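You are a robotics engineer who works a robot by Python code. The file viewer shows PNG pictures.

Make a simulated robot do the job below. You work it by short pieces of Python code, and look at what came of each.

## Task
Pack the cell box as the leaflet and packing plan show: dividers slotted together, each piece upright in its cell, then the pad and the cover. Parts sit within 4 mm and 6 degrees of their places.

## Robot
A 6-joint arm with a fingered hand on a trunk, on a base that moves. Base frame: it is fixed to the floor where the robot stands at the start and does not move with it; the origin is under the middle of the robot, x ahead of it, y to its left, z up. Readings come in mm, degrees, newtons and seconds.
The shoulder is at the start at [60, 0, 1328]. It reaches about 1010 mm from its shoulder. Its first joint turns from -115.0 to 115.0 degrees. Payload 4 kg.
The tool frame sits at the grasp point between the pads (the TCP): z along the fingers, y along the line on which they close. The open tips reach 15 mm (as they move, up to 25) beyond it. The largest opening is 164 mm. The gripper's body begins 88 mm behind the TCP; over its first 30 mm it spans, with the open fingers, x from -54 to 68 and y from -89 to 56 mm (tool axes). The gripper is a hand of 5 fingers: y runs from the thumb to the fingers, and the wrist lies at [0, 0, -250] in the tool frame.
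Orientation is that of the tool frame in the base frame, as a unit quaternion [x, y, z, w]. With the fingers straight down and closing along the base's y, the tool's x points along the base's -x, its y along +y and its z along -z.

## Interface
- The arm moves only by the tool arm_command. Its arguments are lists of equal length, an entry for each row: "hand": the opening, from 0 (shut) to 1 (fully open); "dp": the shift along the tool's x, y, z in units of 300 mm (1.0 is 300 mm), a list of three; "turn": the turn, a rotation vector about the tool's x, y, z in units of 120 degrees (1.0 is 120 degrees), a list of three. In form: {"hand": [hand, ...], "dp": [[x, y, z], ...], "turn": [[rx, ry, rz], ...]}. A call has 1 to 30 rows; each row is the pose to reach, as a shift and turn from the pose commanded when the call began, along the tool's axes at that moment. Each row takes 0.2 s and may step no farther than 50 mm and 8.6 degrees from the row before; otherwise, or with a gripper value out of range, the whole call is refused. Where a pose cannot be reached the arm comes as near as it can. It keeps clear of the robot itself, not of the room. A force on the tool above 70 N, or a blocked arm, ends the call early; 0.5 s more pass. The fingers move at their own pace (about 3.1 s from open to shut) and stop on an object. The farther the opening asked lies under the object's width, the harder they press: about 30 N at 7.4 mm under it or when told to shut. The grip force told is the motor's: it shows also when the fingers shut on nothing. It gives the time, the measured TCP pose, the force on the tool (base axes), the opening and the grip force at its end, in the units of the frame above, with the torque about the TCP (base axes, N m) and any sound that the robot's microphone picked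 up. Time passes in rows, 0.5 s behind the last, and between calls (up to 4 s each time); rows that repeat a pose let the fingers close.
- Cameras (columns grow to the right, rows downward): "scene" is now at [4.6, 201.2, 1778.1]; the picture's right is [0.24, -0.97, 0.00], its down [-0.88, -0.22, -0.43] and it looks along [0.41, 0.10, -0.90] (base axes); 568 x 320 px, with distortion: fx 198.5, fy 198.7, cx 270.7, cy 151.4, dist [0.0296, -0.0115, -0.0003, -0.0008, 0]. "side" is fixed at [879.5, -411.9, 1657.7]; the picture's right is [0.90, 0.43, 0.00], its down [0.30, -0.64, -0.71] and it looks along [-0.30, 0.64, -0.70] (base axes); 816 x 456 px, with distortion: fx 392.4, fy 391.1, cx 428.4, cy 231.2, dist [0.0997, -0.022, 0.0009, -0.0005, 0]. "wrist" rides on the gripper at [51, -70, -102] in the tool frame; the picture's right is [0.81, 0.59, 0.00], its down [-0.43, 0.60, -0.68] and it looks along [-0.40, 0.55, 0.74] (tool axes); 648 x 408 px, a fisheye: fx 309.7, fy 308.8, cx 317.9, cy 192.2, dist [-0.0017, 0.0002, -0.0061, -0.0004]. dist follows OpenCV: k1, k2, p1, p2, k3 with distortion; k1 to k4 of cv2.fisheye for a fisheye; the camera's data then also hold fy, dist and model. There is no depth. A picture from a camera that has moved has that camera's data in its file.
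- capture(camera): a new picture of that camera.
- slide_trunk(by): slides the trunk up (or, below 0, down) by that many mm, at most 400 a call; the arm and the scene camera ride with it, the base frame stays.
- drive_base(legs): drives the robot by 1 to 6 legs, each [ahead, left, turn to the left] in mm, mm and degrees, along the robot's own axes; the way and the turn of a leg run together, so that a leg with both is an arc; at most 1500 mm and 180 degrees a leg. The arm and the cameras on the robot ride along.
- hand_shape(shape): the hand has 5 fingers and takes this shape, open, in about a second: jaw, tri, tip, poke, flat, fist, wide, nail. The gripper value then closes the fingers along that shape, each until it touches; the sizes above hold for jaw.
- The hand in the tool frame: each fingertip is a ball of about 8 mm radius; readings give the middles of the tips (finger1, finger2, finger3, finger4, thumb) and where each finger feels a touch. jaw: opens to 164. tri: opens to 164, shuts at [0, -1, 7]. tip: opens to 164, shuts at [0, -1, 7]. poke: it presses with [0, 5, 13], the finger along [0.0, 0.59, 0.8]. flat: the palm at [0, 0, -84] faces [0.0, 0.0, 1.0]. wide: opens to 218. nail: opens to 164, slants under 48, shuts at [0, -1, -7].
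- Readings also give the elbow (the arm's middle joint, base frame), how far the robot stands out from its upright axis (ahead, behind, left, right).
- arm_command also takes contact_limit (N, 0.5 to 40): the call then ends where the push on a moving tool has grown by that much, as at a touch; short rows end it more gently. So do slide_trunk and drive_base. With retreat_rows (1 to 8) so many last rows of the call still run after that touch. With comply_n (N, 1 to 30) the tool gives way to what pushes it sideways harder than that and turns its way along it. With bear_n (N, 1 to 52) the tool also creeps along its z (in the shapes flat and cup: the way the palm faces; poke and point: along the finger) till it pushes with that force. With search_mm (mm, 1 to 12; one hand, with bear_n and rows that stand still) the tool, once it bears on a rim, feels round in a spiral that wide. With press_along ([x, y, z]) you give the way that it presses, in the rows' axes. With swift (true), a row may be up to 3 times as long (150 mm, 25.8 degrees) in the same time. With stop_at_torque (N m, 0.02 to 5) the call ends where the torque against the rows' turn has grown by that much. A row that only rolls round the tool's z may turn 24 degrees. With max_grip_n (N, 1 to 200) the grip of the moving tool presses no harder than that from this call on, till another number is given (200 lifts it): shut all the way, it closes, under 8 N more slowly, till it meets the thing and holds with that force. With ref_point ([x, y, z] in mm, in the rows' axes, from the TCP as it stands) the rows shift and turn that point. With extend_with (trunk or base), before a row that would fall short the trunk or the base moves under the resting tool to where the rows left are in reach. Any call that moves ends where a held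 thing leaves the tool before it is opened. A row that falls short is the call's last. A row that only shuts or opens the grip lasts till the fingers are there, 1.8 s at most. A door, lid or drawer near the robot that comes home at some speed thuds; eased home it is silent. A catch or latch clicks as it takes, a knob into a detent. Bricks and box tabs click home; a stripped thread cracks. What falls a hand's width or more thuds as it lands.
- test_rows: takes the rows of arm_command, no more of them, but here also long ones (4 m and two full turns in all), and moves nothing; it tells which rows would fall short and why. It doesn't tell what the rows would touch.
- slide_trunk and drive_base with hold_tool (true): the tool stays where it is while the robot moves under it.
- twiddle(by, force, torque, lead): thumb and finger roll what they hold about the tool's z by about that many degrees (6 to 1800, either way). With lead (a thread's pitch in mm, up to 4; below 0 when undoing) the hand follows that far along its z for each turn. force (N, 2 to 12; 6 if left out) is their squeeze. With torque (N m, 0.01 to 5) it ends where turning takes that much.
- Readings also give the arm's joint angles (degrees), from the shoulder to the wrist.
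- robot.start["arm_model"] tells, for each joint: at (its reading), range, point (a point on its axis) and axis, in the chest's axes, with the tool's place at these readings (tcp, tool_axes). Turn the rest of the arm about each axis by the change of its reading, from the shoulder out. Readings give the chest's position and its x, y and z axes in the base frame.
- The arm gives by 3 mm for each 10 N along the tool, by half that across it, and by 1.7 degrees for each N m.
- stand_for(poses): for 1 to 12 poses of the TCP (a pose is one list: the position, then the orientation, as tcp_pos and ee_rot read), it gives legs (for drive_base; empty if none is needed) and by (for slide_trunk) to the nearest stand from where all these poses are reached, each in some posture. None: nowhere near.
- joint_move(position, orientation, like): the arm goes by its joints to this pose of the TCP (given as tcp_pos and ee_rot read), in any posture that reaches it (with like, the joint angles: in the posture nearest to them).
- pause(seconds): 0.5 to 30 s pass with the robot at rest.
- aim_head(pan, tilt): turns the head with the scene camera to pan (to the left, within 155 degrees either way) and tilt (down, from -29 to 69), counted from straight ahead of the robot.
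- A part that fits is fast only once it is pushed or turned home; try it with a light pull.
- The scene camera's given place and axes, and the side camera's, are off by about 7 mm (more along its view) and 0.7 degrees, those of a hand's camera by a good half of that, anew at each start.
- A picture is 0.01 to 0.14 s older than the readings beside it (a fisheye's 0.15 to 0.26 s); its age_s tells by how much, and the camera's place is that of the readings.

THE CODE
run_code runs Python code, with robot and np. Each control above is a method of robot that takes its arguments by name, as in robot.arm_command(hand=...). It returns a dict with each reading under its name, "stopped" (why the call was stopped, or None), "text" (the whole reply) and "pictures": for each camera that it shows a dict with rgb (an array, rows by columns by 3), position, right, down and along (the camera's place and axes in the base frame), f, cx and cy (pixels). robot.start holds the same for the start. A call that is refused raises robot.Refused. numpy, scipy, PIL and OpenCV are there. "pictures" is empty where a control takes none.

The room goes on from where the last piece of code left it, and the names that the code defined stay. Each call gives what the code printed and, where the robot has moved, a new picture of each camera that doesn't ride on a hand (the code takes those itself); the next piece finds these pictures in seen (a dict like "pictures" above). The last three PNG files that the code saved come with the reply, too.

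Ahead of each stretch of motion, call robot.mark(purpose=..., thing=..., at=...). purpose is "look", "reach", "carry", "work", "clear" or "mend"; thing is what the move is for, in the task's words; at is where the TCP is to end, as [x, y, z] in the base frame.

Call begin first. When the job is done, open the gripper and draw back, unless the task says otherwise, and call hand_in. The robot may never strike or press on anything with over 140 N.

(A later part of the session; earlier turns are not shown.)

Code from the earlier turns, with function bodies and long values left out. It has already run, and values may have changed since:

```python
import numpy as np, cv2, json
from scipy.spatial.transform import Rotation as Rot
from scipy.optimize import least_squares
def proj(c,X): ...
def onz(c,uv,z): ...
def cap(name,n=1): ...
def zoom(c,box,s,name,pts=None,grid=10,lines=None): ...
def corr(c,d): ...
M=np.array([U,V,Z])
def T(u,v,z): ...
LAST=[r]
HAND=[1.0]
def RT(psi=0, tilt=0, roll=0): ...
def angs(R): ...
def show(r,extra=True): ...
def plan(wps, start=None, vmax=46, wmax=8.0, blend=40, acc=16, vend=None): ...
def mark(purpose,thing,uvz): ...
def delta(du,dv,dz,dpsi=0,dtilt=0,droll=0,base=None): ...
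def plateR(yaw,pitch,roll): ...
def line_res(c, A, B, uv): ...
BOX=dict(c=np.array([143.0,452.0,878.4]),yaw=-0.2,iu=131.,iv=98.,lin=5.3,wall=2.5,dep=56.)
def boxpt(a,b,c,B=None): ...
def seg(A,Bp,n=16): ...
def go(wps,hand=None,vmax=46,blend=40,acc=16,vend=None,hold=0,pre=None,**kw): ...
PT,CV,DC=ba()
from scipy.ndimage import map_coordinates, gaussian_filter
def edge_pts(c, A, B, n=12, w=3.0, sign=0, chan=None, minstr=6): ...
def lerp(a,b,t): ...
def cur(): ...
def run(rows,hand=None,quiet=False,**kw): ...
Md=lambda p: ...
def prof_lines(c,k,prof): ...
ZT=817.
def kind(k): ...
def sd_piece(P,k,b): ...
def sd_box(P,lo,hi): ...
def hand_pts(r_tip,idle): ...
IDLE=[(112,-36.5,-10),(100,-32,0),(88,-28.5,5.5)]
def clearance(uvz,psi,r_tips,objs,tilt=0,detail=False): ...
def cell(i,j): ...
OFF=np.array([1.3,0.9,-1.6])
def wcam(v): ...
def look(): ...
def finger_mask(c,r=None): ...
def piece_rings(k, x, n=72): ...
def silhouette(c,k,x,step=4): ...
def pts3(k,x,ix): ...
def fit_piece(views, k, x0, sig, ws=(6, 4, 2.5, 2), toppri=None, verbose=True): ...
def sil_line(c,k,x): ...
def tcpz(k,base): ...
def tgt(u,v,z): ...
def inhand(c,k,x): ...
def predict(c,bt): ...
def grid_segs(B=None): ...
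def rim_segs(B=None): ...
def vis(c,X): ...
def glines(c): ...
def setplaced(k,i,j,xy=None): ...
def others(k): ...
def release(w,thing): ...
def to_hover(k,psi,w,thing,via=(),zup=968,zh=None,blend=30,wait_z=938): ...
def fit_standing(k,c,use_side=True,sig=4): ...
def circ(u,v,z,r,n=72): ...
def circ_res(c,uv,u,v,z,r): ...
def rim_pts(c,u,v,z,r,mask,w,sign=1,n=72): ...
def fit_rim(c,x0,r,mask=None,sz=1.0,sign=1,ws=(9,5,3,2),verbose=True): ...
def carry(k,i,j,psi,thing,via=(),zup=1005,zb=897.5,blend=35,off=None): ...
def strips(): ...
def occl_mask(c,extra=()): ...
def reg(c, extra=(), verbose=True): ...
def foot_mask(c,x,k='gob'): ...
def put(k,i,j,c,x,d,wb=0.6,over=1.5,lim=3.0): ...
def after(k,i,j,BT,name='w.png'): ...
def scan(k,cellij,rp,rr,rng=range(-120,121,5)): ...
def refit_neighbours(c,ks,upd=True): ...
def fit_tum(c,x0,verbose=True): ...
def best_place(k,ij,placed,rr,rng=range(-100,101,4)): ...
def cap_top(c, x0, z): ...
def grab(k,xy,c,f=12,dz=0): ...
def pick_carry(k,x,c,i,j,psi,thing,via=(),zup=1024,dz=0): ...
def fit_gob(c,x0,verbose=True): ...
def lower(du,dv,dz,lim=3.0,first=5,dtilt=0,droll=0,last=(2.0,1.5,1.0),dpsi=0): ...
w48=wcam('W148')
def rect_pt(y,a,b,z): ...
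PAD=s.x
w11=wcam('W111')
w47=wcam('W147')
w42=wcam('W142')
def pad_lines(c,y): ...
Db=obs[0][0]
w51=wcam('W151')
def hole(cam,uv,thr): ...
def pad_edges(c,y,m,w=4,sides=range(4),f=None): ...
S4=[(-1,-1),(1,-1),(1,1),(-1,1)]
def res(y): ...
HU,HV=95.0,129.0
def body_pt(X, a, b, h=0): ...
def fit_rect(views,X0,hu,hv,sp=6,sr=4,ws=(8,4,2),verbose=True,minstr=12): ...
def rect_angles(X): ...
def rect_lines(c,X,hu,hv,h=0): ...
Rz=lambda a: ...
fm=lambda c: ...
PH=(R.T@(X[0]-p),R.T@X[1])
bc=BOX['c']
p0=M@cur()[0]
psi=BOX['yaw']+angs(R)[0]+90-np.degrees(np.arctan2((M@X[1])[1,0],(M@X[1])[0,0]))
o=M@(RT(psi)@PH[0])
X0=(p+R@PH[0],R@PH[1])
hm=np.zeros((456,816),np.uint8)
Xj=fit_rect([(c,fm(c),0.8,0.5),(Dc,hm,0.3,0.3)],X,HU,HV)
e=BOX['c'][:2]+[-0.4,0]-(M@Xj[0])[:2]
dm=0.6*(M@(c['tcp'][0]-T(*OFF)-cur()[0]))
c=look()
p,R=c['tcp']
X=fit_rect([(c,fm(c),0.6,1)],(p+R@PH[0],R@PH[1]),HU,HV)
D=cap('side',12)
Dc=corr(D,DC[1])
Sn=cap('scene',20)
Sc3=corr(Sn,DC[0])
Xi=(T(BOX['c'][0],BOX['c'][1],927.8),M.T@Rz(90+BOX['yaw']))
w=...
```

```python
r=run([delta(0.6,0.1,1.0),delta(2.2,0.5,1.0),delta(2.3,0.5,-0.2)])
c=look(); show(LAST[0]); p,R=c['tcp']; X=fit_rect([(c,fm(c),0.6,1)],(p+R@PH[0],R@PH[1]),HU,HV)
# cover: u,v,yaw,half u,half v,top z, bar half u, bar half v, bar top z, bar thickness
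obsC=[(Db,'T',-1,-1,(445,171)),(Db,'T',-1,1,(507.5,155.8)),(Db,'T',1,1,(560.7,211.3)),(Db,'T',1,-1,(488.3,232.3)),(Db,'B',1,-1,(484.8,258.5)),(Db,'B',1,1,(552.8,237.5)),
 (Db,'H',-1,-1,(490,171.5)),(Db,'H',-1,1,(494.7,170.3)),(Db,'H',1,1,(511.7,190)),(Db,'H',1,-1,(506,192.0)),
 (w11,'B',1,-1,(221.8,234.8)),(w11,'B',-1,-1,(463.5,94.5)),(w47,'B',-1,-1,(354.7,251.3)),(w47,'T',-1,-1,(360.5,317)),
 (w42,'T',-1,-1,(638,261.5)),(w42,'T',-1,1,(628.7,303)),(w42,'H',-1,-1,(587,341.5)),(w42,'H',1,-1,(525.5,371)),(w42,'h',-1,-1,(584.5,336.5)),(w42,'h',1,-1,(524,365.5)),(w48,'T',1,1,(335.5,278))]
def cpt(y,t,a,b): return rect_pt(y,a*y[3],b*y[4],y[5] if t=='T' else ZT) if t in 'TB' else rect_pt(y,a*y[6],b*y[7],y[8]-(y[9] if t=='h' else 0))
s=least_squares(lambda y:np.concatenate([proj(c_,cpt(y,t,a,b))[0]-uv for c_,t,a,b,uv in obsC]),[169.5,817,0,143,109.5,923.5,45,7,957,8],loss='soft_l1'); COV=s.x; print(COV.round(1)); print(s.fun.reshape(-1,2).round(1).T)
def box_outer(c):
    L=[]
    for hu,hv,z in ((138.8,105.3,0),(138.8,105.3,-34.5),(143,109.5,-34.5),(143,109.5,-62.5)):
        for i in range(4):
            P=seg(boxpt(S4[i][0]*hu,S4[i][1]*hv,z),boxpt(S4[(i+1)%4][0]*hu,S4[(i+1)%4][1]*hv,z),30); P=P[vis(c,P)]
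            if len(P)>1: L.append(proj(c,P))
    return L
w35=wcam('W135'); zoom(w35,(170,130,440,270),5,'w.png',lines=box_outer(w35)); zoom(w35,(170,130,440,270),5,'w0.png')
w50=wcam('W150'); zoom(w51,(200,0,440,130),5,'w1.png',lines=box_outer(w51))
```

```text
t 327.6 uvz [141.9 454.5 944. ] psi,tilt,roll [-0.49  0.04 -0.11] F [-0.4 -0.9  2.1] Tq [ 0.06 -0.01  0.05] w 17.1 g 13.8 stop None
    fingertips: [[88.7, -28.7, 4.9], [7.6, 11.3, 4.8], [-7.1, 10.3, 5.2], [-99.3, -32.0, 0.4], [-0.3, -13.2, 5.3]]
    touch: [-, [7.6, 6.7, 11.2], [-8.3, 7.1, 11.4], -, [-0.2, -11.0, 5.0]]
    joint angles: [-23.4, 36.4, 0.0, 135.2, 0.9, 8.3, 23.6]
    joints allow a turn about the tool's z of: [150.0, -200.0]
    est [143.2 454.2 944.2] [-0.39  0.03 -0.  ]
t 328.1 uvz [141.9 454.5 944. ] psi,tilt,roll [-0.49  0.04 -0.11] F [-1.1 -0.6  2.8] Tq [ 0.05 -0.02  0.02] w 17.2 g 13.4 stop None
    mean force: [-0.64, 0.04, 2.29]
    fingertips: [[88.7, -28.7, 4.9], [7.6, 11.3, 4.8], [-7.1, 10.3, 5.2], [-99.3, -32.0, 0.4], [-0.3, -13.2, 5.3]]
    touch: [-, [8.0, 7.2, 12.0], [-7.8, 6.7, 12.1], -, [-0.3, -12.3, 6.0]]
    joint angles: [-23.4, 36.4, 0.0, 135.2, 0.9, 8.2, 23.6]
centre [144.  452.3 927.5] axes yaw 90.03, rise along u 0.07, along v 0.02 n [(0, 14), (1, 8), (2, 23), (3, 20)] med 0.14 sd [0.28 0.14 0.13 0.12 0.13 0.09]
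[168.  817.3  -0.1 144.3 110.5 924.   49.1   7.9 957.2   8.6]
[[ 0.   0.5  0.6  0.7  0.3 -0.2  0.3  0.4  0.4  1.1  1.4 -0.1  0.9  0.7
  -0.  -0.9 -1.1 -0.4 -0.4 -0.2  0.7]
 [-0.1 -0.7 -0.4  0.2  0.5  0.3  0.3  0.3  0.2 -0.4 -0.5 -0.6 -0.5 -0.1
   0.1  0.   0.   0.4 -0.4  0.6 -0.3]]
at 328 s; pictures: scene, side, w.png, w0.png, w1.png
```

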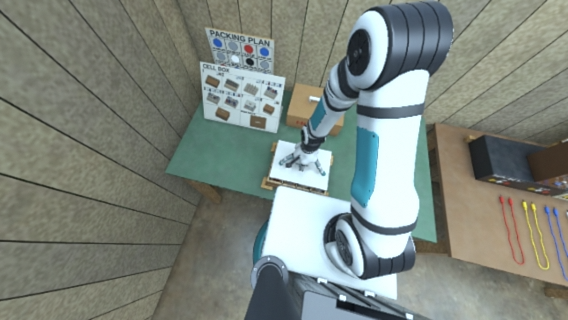

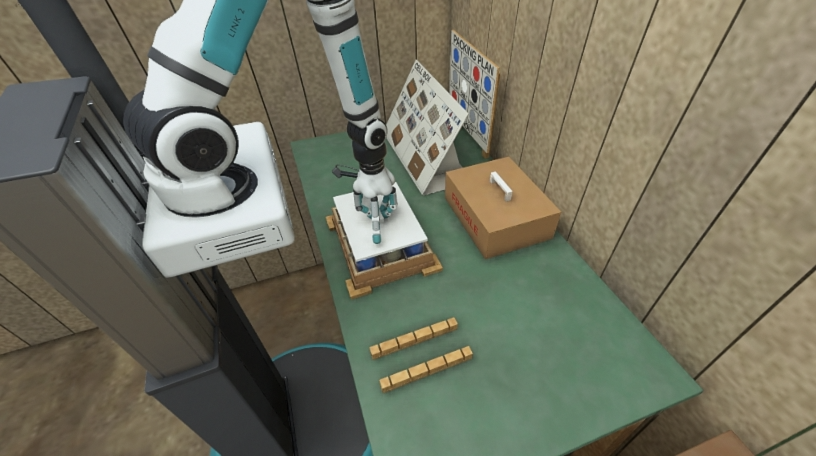

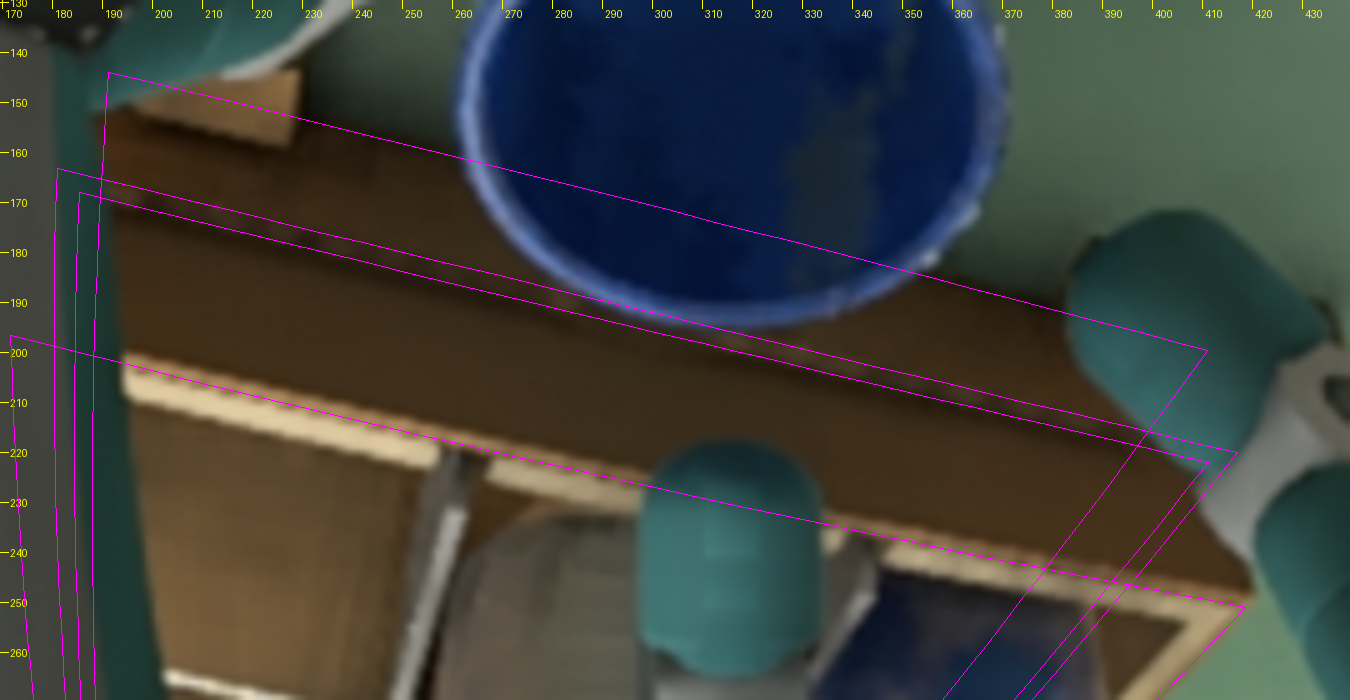

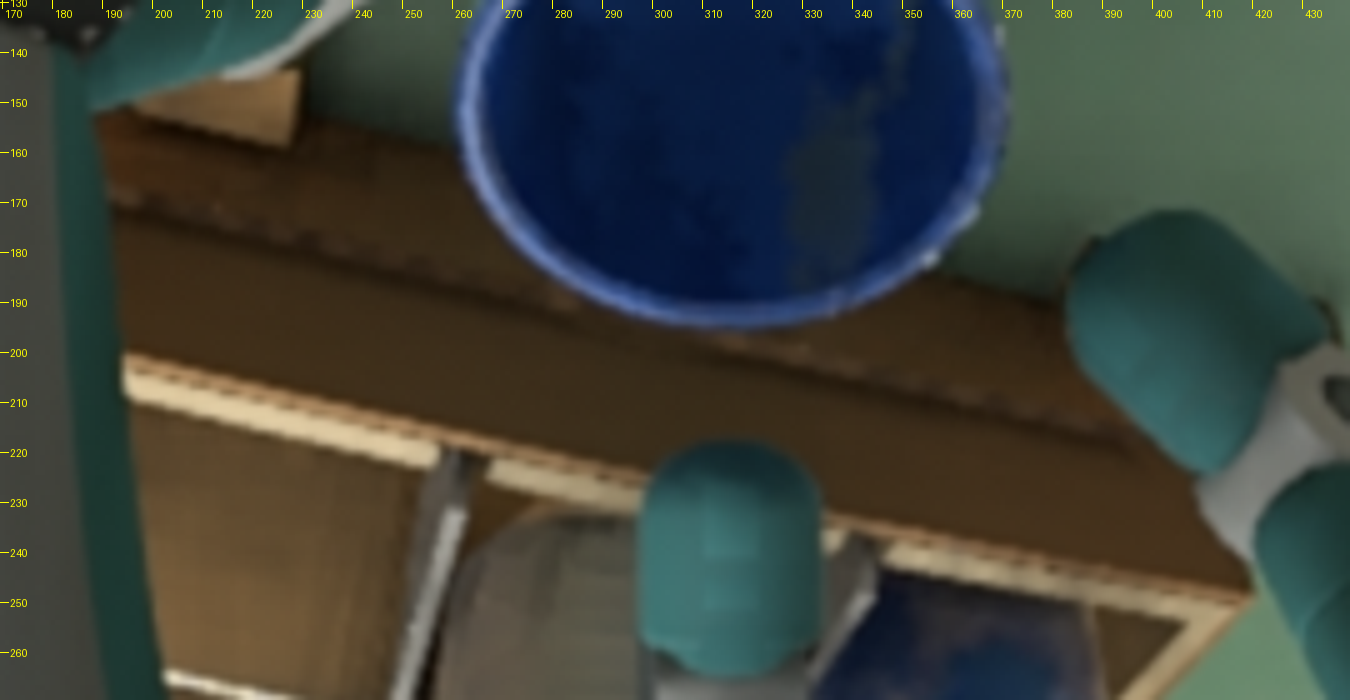

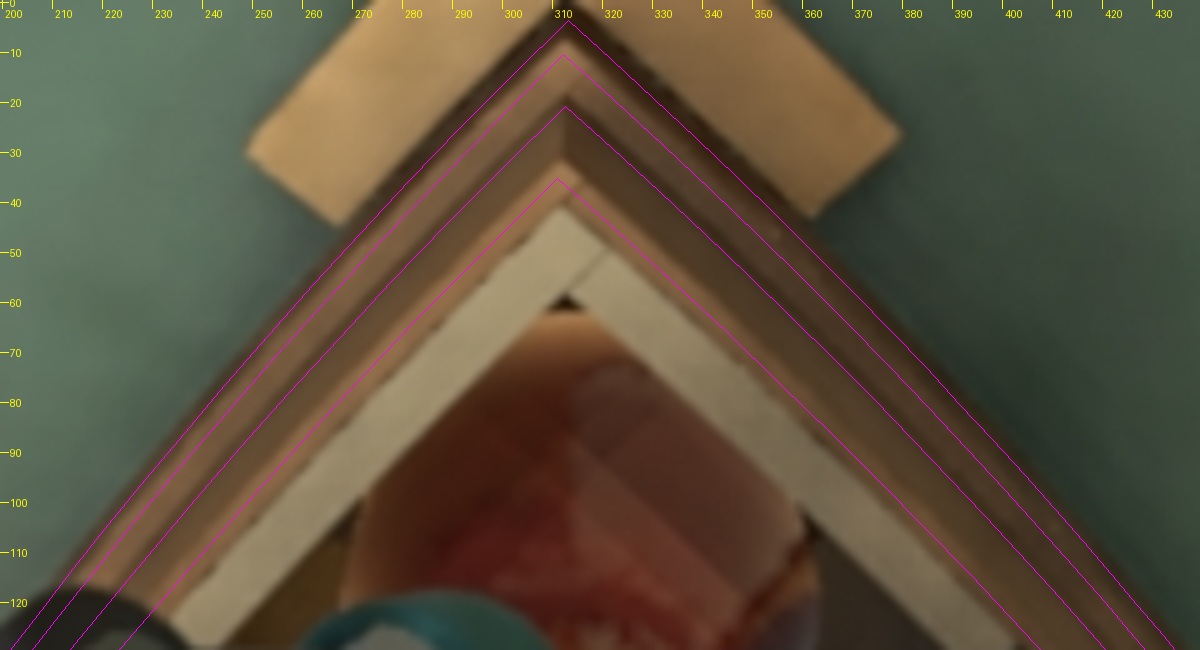

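```python
r=release(36,'pad'); show(r)
p=M@cur()[0]; mark('reach','cover',tgt(COV[0],COV[1],958.5))
r=go([((p[0],p[1],1000),cur()[1]),(tgt(COV[0],COV[1]+1,1000),RT(COV[2])),(tgt(COV[0],COV[1]+1,984),RT(COV[2]))],blend=30)
c=look(); print(M@c['tcp'][0],angs(c['tcp'][1]))
CU,CVh=COV[3],COV[4]
X0=(T(COV[0],COV[1],COV[5]),M.T@Rz(COV[2])); XC=fit_rect([(c,fm(c),0.6,0.8)],X0,CU,CVh,sr=0.3,minstr=6)
zoom(c,(0,0,648,408),2,'w.png',lines=rect_lines(c,XC,CU,CVh)+rect_lines(c,XC,COV[6],COV[7],33.2)+rect_lines(c,XC,COV[6],COV[7],24.6))
D=cap('side',16); Dc=corr(D,DC[1]); DB=D
zoom(Dc,(310,165,460,305),8,'s.png',lines=rect_lines(Dc,Xi,HU,HV)+box_outer(Dc))
```

```text
t 329.8 uvz [142.9 454.2 942.9] psi,tilt,roll [-0.49  0.    0.  ] F [-0.1  0.3  0.2] Tq [ 0.02  0.02 -0.02] w 38.3 g 13.8 stop None
    mean force: [-0.11, -0.2, 3.4]
    fingertips: [[109.7, -35.8, -8.0], [11.2, 16.9, 4.3], [-11.9, 16.2, 3.7], [-109.6, -35.4, -7.9], [0.4, -21.5, 3.2]]
    joint angles: [-23.5, 36.5, 0.0, 135.1, 1.0, 8.4, 23.6]
    joints allow a turn about the tool's z of: [150.0, -200.0]
t 332.7 uvz [164.6 818.2 984.8] psi,tilt,roll [ 0.02  0.26 -0.02] F [0.3 0.6 0. ] Tq [-0.02 -0.01  0.01] w 34.6 g 0.0 stop None
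    fingertips: [[113.3, -36.5, -11.2], [15.2, 20.2, 6.6], [-15.9, 21.7, 7.4], [-113.1, -36.4, -10.5], [0.3, -26.8, 6.3]]
    joint angles: [-9.2, 64.3, 0.0, 62.2, 0.3, 53.4, 9.6]
    joints allow a turn about the tool's z of: [160.0, -180.0]
    est [166.  817.6 985.4] [-0.08  0.08 -0.01]
[166.17234922 819.83895602 982.51235854] [ 0.05579189  0.19264486 -0.02779946]
centre [167.9 816.9 926.1] axes yaw -0.22, rise along u 0.04, along v -0.00 n [(0, 10), (1, 5), (2, 2)] med 0.1 sd [1.05 0.39 0.82 0.29 0.29 0.2 ]
at 333 s; pictures: scene, side, w.png, s.png
```

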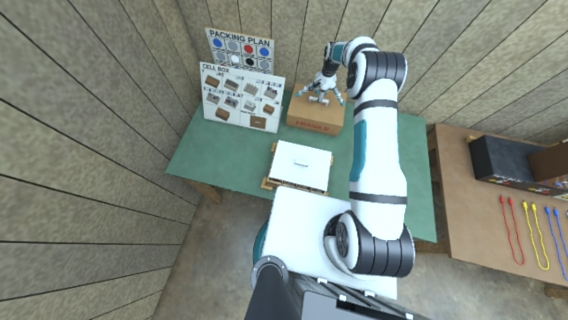

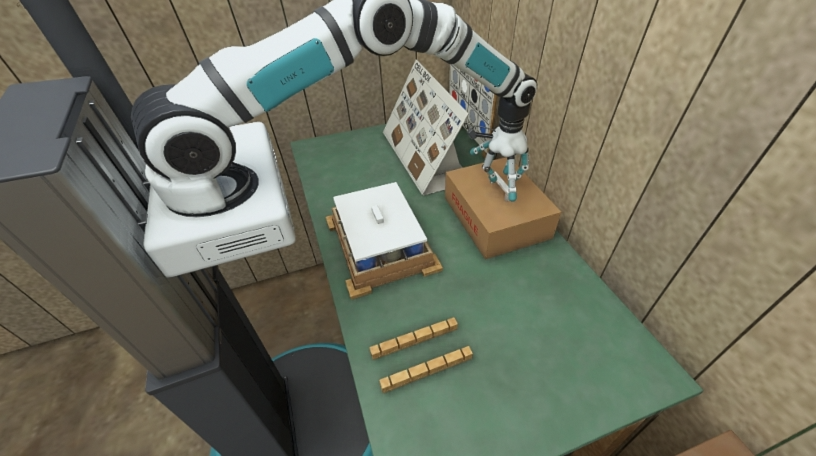

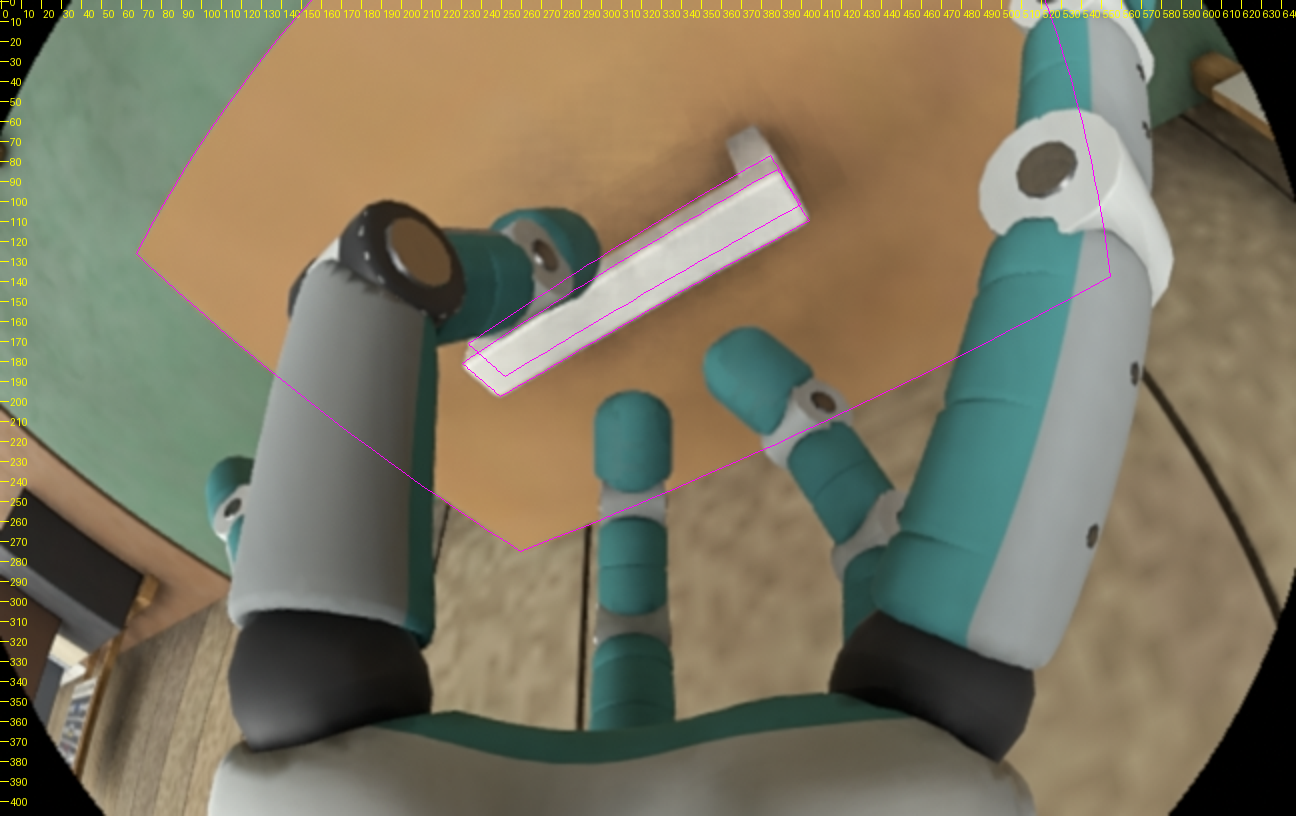

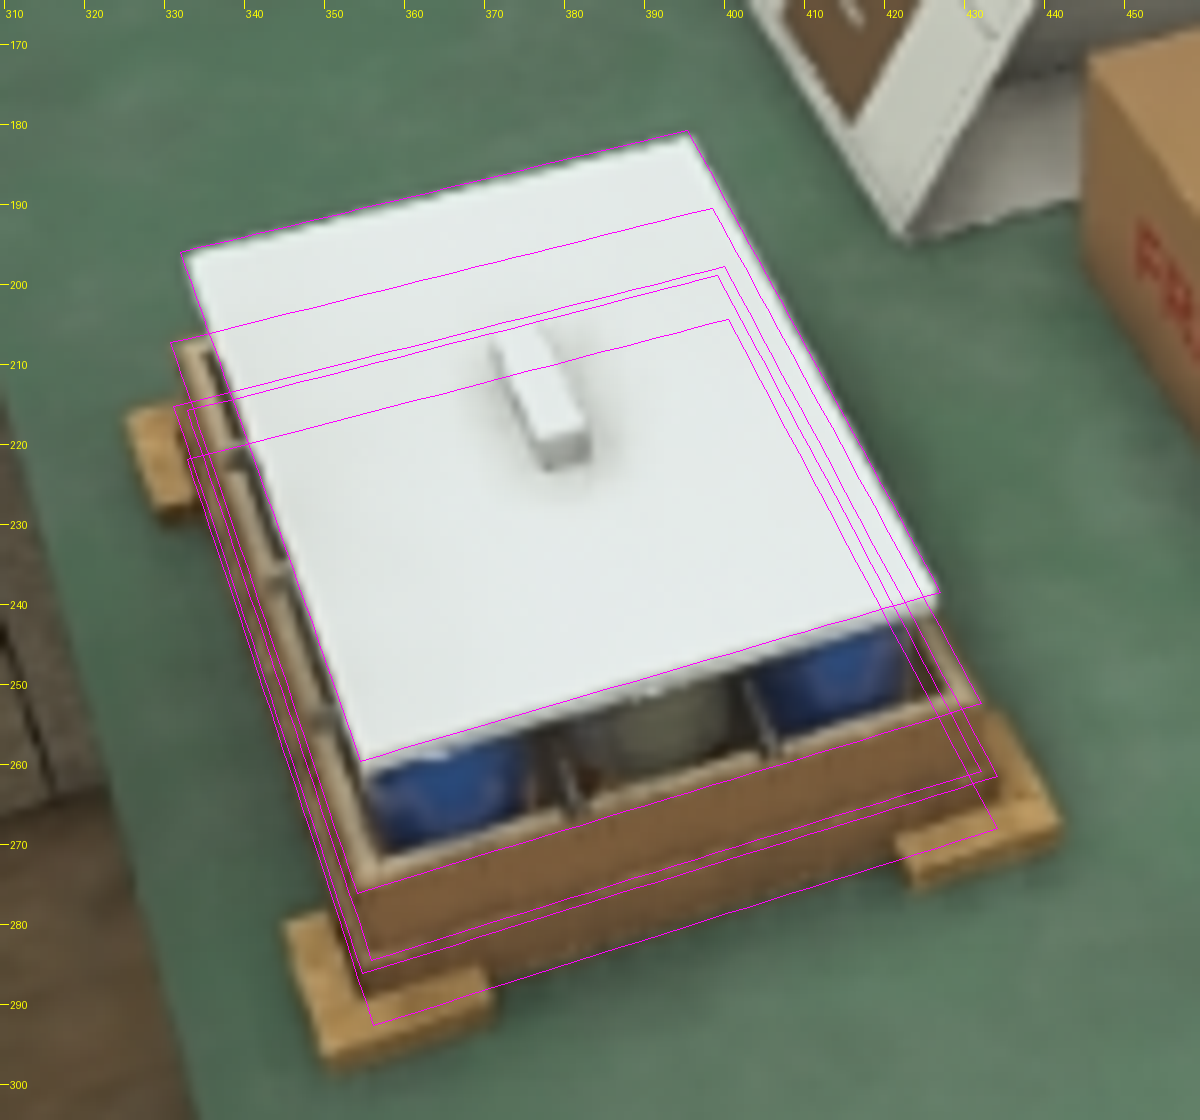

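```python
_ep=edge_pts
def edge_rgb(c,A,B,n=12,w=3.0,sign=0,chan=None,minstr=6):
    g=c.setdefault('_g',None)
    if g is None or c.get('_gid')!=id(c['rgb']): g=c['_g']=np.stack([gaussian_filter(c['rgb'][...,k].astype(float),0.7) for k in range(3)]); c['_gid']=id(c['rgb'])
    P=seg(A,B,n); uv=proj(c,P); uv2=proj(c,P+(B-A)/np.linalg.norm(B-A)); t=uv2-uv; t/=np.linalg.norm(t,axis=1,keepdims=True); nn=np.c_[-t[:,1],t[:,0]]
    out=[]; s=np.arange(-w,w+.01,0.1)
    for p,d,tt in zip(uv,nn,t):
        if not(3<p[0]<g.shape[2]-4 and 3<p[1]<g.shape[1]-4): continue
        pr=np.array([np.mean([map_coordinates(ch,[p[1]+s*d[1]+k*tt[1],p[0]+s*d[0]+k*tt[0]],order=3,prefilter=False) for k in(-1,0,1)],0) for ch in g])
        sc=np.linalg.norm(np.gradient(pr,0.1,axis=1),axis=0); i=sc.argmax()
        if 1<i<len(s)-2 and sc[i]>minstr: out.append(p+s[i]*d)
    return np.array(out).reshape(-1,2)
edge_pts=edge_rgb
XC=fit_rect([(c,fm(c),0.6,0.8)],X0,CU,CVh,sr=0.3,minstr=6)
P=M@c['tcp'][0]; dm=0.6*(M@(c['tcp'][0]-T(*OFF)-cur()[0])); q=M@XC[0]
w=delta(q[0]-P[0]+dm[0],q[1]+1.3-P[1]+dm[1],q[2]+28.9-0.8+7-P[2]+dm[2]); rows=plan([(M@w[0],w[1])])
r=run(rows+[rows[-1]],[HAND[0]]*len(rows)+[0.0],max_grip_n=16)
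c=look(); show(LAST[0]); print(M@c['tcp'][0]); XC=fit_rect([(c,fm(c),0.6,0.8)],XC,CU,CVh,minstr=6)
p,R=c['tcp']; CH=(R.T@(XC[0]-p),R.T@XC[1]); print(CH[0].round(1))
zoom(c,(0,0,648,408),2,'w.png',lines=rect_lines(c,XC,CU,CVh)+rect_lines(c,XC,COV[6],COV[7],33.2))
D=cap('side',16); DG=corr(D,DC[1]); XS=(T(COV[0],COV[1],COV[5]),M.T@Rz(COV[2])); zoom(DG,(435,140,575,270),8,'s.png',lines=rect_lines(DG,XS,CU,CVh)+rect_lines(DG,XS,CU,CVh,-107))
```

```text
centre [167.6 817.  926.2] axes yaw -0.22, rise along u 0.03, along v -0.11 n [(0, 17), (1, 16), (2, 7)] med 0.1 sd [0.58 0.27 0.36 0.15 0.19 0.13]
t 335.9 uvz [166.5 817.7 964. ] psi,tilt,roll [ 0.02  0.26 -0.02] F [ 0.6 -0.2  0.2] Tq [-0.   -0.01  0.01] w 14.0 g 16.0 stop None
    fingertips: [[95.3, -30.6, 1.7], [8.3, 12.7, 6.6], [-8.2, 11.8, 5.1], [-96.5, -31.8, 1.5], [0.2, -15.0, 6.4]]
    touch: [-, [7.9, 5.9, 5.8], [-7.2, 6.4, 6.0], -, [0.6, -10.3, 6.2]]
    joint angles: [-9.0, 66.1, 0.0, 62.2, 0.3, 51.5, 9.4]
    joints allow a turn about the tool's z of: [160.0, -180.0]
    est [166.7 817.1 963.6] [-0.05  0.13 -0.01]
t 336.4 uvz [166.4 817.8 963.9] psi,tilt,roll [ 0.02  0.26 -0.02] F [0.  1.  0.6] Tq [-0.01  0.02  0.01] w 14.3 g 16.0 stop None
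    mean force: [0.09, 0.22, 0.1]
    fingertips: [[92.6, -30.2, 2.7], [7.9, 12.0, 6.3], [-7.4, 11.1, 5.1], [-90.4, -29.2, 5.3], [0.2, -15.0, 6.4]]
    touch: [-, [8.1, 5.8, 6.6], [-7.5, 6.1, 6.5], -, [0.0, -9.7, 5.6]]
    joint angles: [-9.0, 66.1, 0.0, 62.2, 0.3, 51.5, 9.4]
[168.05717897 817.61469338 961.32308193]
centre [168.8 814.8 927.2] axes yaw -0.43, rise along u 0.59, along v 0.09 n [(0, 17), (1, 17), (2, 9), (3, 21)] med 0.16 sd [0.36 0.21 0.15 0.12 0.14 0.1 ]
[-0.8 -2.8 34.1]
at 336 s; pictures: scene, side, w.png, s.png
```

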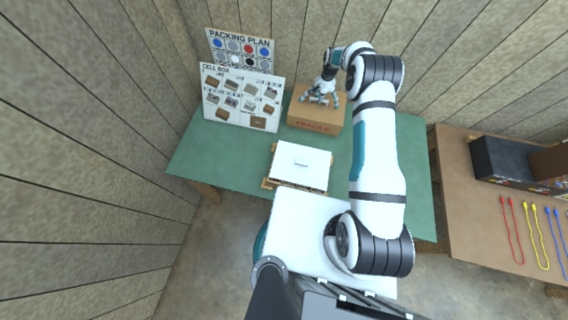

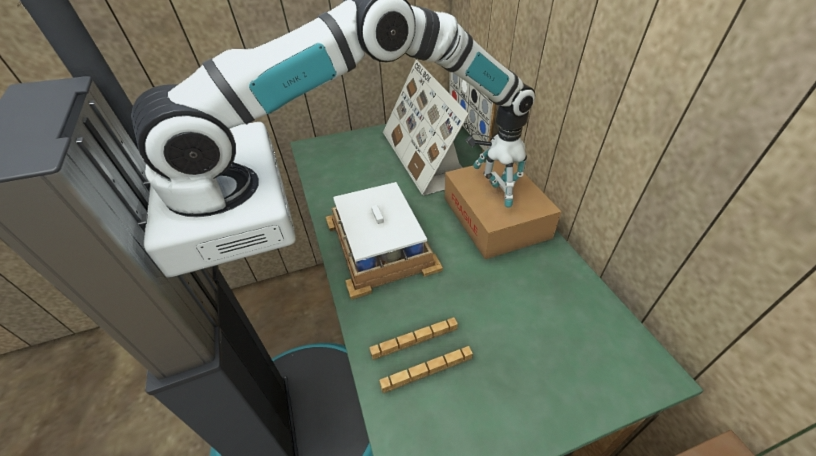

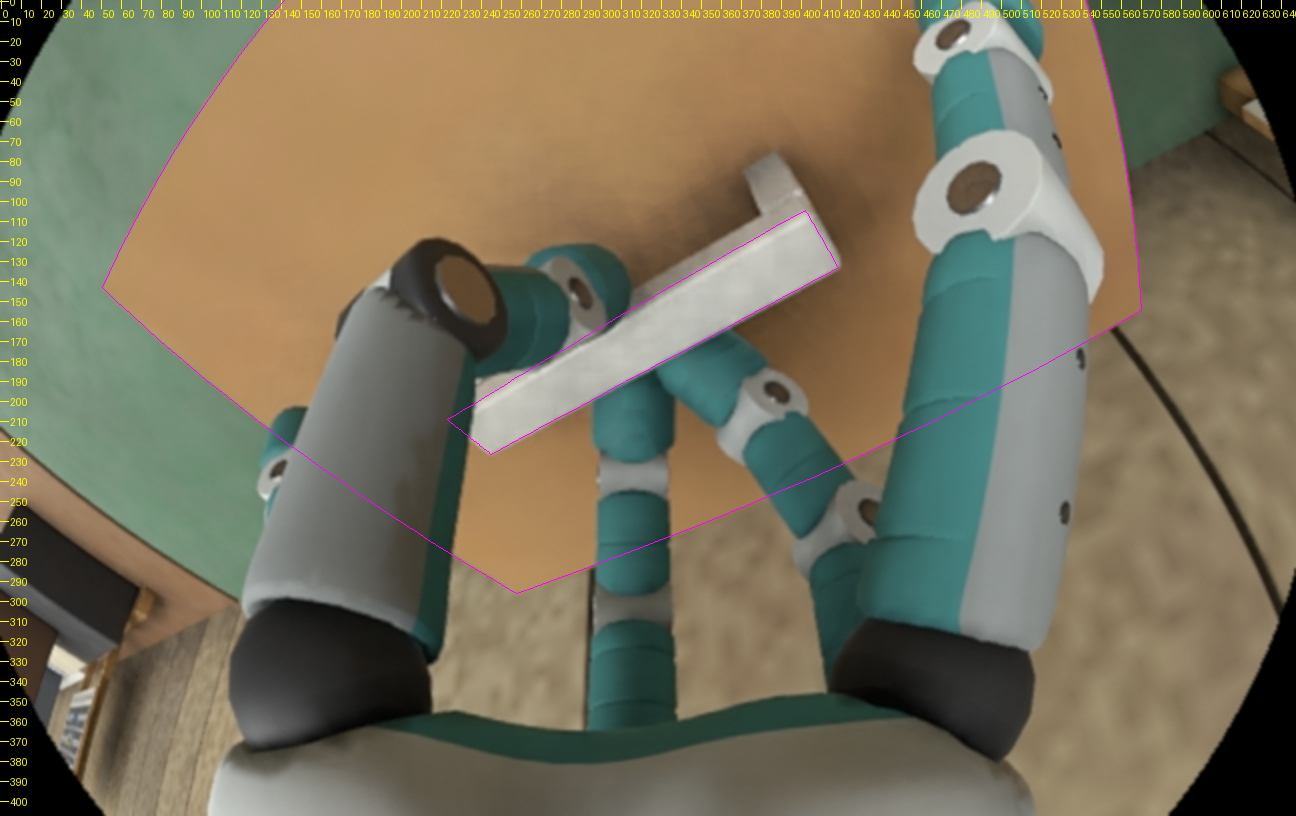

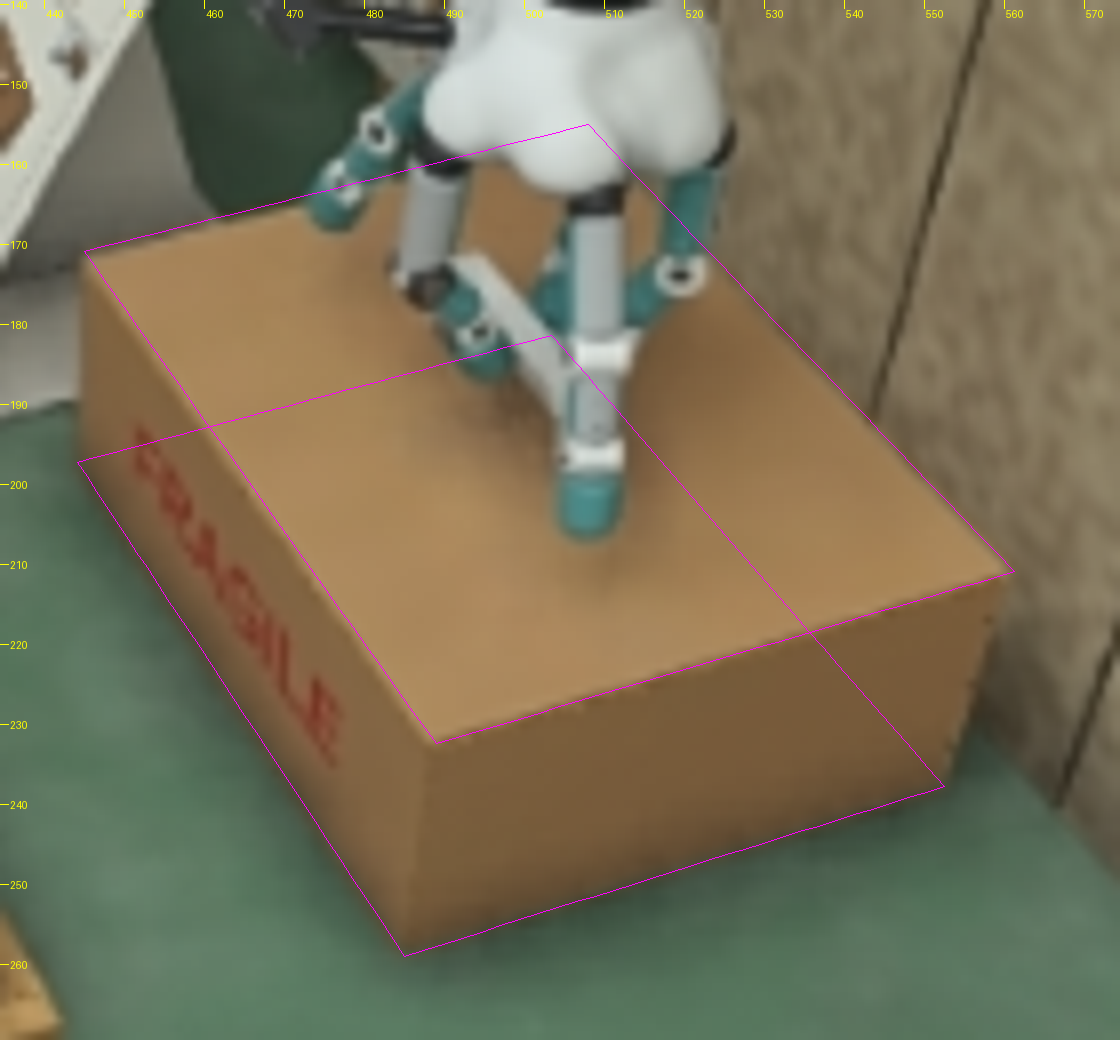

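```python
CH0=CH; XC0=XC; cG=c
bc=BOX['c']; p0=M@cur()[0]; mark('carry','cover',tgt(bc[0],bc[1]+2.8,986.5))
psi=angs(cur()[1])[0]+BOX['yaw']+0.3; tu,tv=bc[0]-0.8,bc[1]+2.5
r=go([((p0[0],p0[1],1108),cur()[1]),(tgt(tu,tv,1106),RT(psi)),(tgt(tu,tv,1078),RT(psi))],hand=0.0,blend=50,vmax=38,acc=9,vend=6)
if r:
    c=look(); show(LAST[0]); p,R=c['tcp']; X0=(p+R@CH[0],R@CH[1]); print((M@X0[0]).round(1),rect_angles(X0))
    XC=fit_rect([(c,fm(c),0.6,1.2)],X0,CU,CVh,minstr=6); print('bottom',(M@body_pt(XC,0,0,-107)).round(1))
    D=cap('side',16); Dc=corr(D,DC[1])
    zoom(c,(0,0,648,408),2,'w.png',lines=rect_lines(c,XC,CU,CVh)); zoom(Dc,(290,120,470,305),6,'s.png',lines=rect_lines(Dc,XC,CU,CVh)+rect_lines(Dc,XC,CU,CVh,-107))
```

```text
t 341.0 uvz [ 142.6  453.5 1079.2] psi,tilt,roll [0.02 0.02 0.26] F [ 0.3 -0.  -1.5] Tq [-0.01 -0.01 -0.01] w 15.3 g 15.8 stop None
    fingertips: [[89.0, -29.3, 4.7], [7.9, 12.0, 6.3], [-7.4, 11.1, 5.1], [-89.0, -28.9, 5.4], [0.2, -15.0, 6.4]]
    touch: [-, [8.1, 4.4, 5.2], [-8.3, 5.0, 5.8], -, [-0.1, -10.3, 5.8]]
    joint angles: [-23.6, 12.1, 0.0, 139.4, 0.2, 28.7, 23.9]
    joints allow a turn about the tool's z of: [140.0, -190.0]
    est [ 143.1  453.9 1079.5] [0.05 0.01 0.08]
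t 341.5 uvz [ 142.6  453.4 1079.4] psi,tilt,roll [0.02 0.02 0.26] F [ 0.   0.1 -1.5] Tq [0.   0.01 0.  ] w 15.2 g 15.3 stop None
    mean force: [-0.04, 0.04, -1.58]
    fingertips: [[89.0, -29.3, 4.7], [7.9, 12.0, 6.3], [-7.4, 11.1, 5.1], [-89.0, -28.9, 5.4], [0.2, -15.0, 6.4]]
    touch: [-, [7.7, 4.6, 5.9], [-7.8, 4.7, 6.5], -, [-0.2, -10.8, 6.3]]
    joint angles: [-23.6, 12.0, 0.0, 139.4, 0.2, 28.7, 23.9]
[ 145.1  451.  1042.9] yaw -0.35, rise along u 0.86, along v -0.14
centre [ 145.1  450.8 1043. ] axes yaw 0.15, rise along u 1.25, along v 0.63 n [(0, 17), (1, 17), (2, 10), (3, 19)] med 0.18 sd [0.34 0.22 0.13 0.12 0.13 0.1 ]
bottom [147.5 451.9 936. ]
at 342 s; pictures: scene, side, w.png, s.png
```

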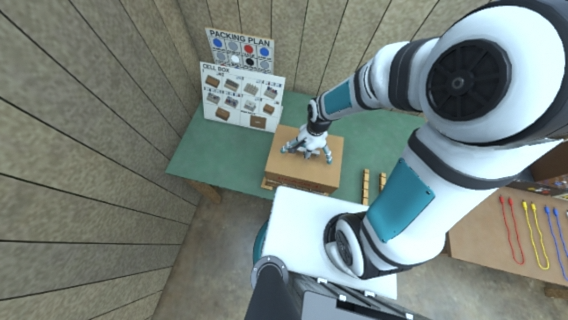

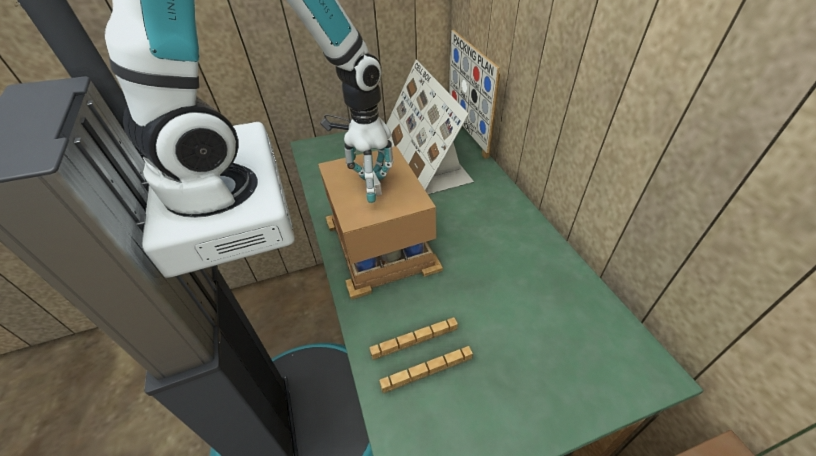

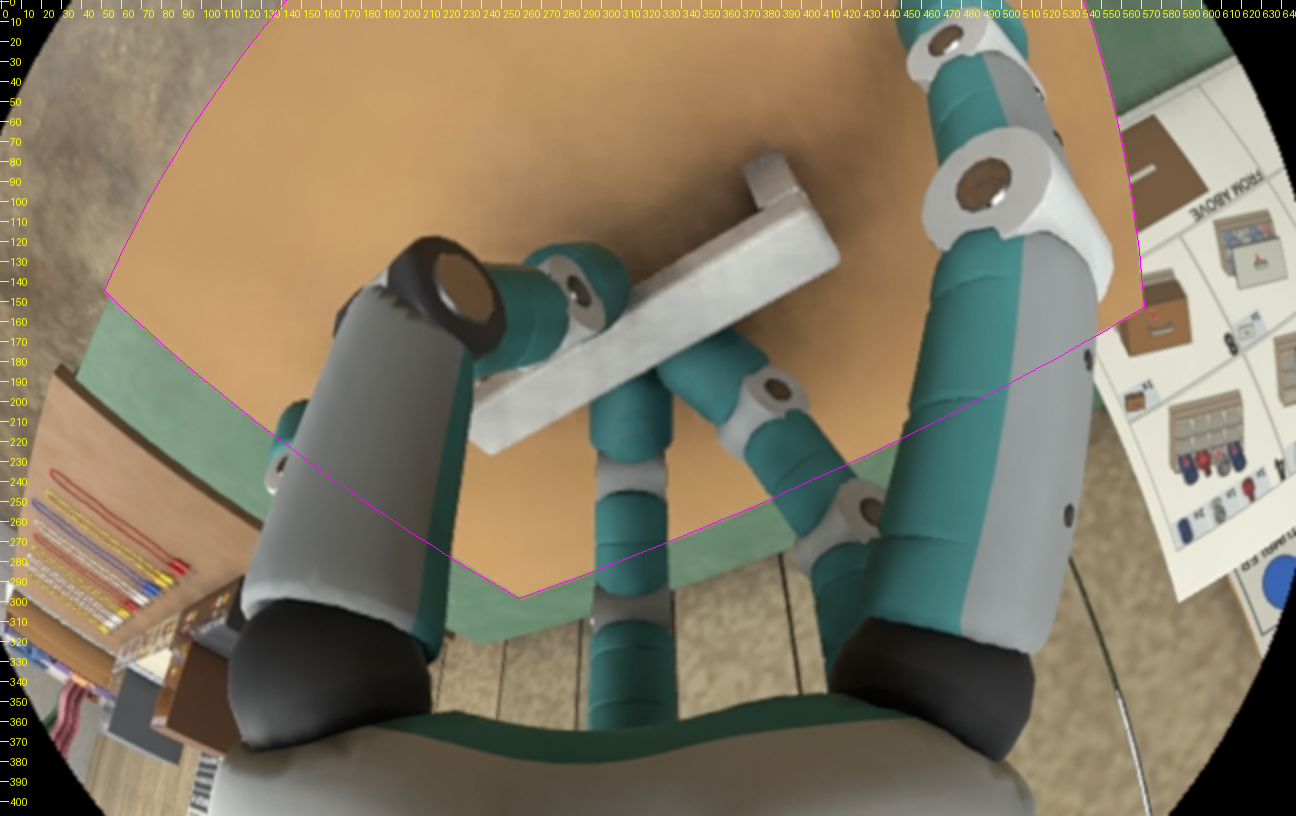

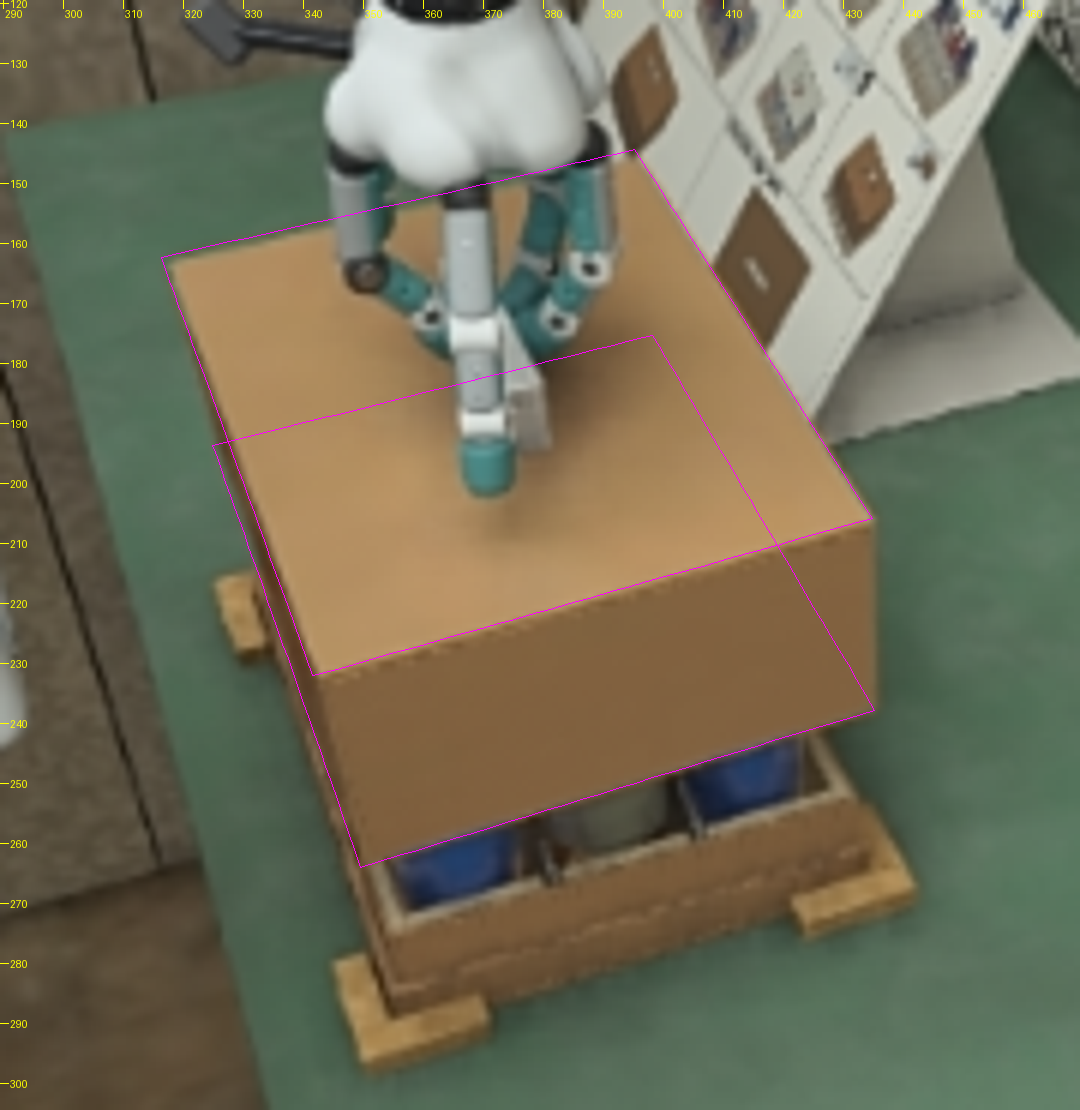

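```python
def fit_edges(specs,X0,sp=4,sr=2,ws=(1.0,0.6,0.4),verbose=True):
    # specs: (cam,mask,sigma,window px,[(A,B) in body axes])
    d=np.zeros(6); mk=lambda d:(X0[0]+T(*d[:3]),Rot.from_rotvec(np.radians(T(*d[3:]))).as_matrix()@X0[1])
    for w in ws:
        X=mk(d); ED=[]
        for c_,m_,sg,wn,EL in specs:
            for A,B in EL:
                P=seg(body_pt(X,*A),body_pt(X,*B),40); P=P[vis(c_,P)]
                if len(P)<3: continue
                L=np.linalg.norm(np.diff(proj(c_,P),axis=0),axis=1).sum()
                E=edge_rgb(c_,P[0],P[-1],n=int(np.clip(L/3,4,30)),w=max(1.2,w*wn),minstr=5)
                if len(E) and m_ is not None: E=E[m_[E[:,1].astype(int),E[:,0].astype(int)]==0]
                if len(E): ED.append((c_,A,B,E,sg))
        def parts(d):
            X=mk(d); return [line_res(c_,body_pt(X,*A),body_pt(X,*B),E)/sg for c_,A,B,E,sg in ED]
        def res(d):
            r=np.concatenate(parts(d)); return np.r_[np.sign(r)*np.sqrt(np.log1p(r*r)),d/np.array([sp]*3+[sr]*3)]
        s=least_squares(res,d); d=s.x
    X=mk(d)
    if verbose: print('top',(M@X[0]).round(1),'bottom',(M@body_pt(X,0,0,-107)).round(1),rect_angles(X),'\n   res px',[(len(r),round(float(np.median(r)*e[4]),2)) for r,e in zip(parts(d),ED)])
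    return X
a,b,h=CU,CVh,-107
TOP=[((-a+4,-b,0),(a-4,-b,0)),((a,-b+4,0),(a,b-4,0)),((a-4,b,0),(-a+4,b,0)),((-a,b-4,0),(-a,-b+4,0))]
SIDE=TOP+[((a,-b+5,h),(a,b-5,h)),((a,b,-8),(a,b,h+8)),((-a+5,-b,h),(a-5,-b,h))]
def hand_mask(cam,p,R,r=15):
    m=np.zeros(cam['rgb'].shape[:2],np.uint8); P=np.r_[hand_pts(16,IDLE),seg(np.array([0,0,-40.]),np.array([0,0,-260.]),12),seg(np.array([30,-40,-120.]),np.array([51,-70,-102.]),4)]; rad=np.r_[[r]*(len(P)-16),[62]*12,[25]*4]
    for X_,rr in zip(p+P@R.T,rad):
        uv=proj(cam,X_)[0]; cv2.circle(m,(int(round(uv[0])),int(round(uv[1]))),int(np.ceil(cam['f']*rr/np.linalg.norm(X_-cam['position'])))+1,1,-1)
    return m
print('on the table, side only:'); XT=fit_edges([(DG,hand_mask(DG,*cG['tcp']),0.3,2.0,SIDE)],(T(COV[0],COV[1]-0.8,COV[5]),M.T@Rz(COV[2])),sp=2,sr=0.3)
print('hanging, side only:'); hm=hand_mask(Dc,*c['tcp']); X1=fit_edges([(Dc,hm,0.3,2.0,SIDE)],XC,sp=2,sr=0.7)
print('hanging, side+wrist:'); X2=fit_edges([(Dc,hm,0.3,2.0,SIDE),(c,fm(c),1.0,4,TOP)],XC)
Sn=cap('scene',20); Sc3=corr(Sn,DC[0]); Sc3['cx']-=0.5; Sc3['cy']-=0.35
zoom(Sc3,(255,115,355,205),11,'s2.png',lines=rect_lines(Sc3,X2,CU,CVh)+rect_lines(Sc3,X2,CU,CVh,-107)+box_outer(Sc3)[12:])
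zoom(Dc,(310,135,445,300),7,'s.png',lines=rect_lines(Dc,X2,CU,CVh)+rect_lines(Dc,X2,CU,CVh,-107))
```

```text
on the table, side only:
top [165.5 817.  920.9] bottom [166.4 817.8 813.9] yaw -0.20, rise along u 0.47, along v 0.45 
   res px [(24, 0.11), (24, 0.1), (14, -0.01), (8, -0.19), (22, -0.19), (6, -0.25), (17, -0.78)]
hanging, side only:
top [ 142.9  452.7 1039.1] bottom [145.3 453.9 932.1] yaw 0.06, rise along u 1.28, along v 0.64 
   res px [(23, 0.01), (30, 0.11), (23, -0.01), (8, -0.35), (28, -0.1), (9, 0.0), (18, 0.02)]
hanging, side+wrist:
top [ 146.1  452.  1043.4] bottom [147.5 452.9 936.4] yaw -0.01, rise along u 0.76, along v 0.49 
   res px [(24, -0.14), (30, 0.0), (22, -0.33), (28, -0.05), (8, 0.04), (21, -0.16), (9, 1.42), (13, 0.15), (5, 0.48), (16, 0.09)]
at 342 s; pictures: s2.png, s.png
```

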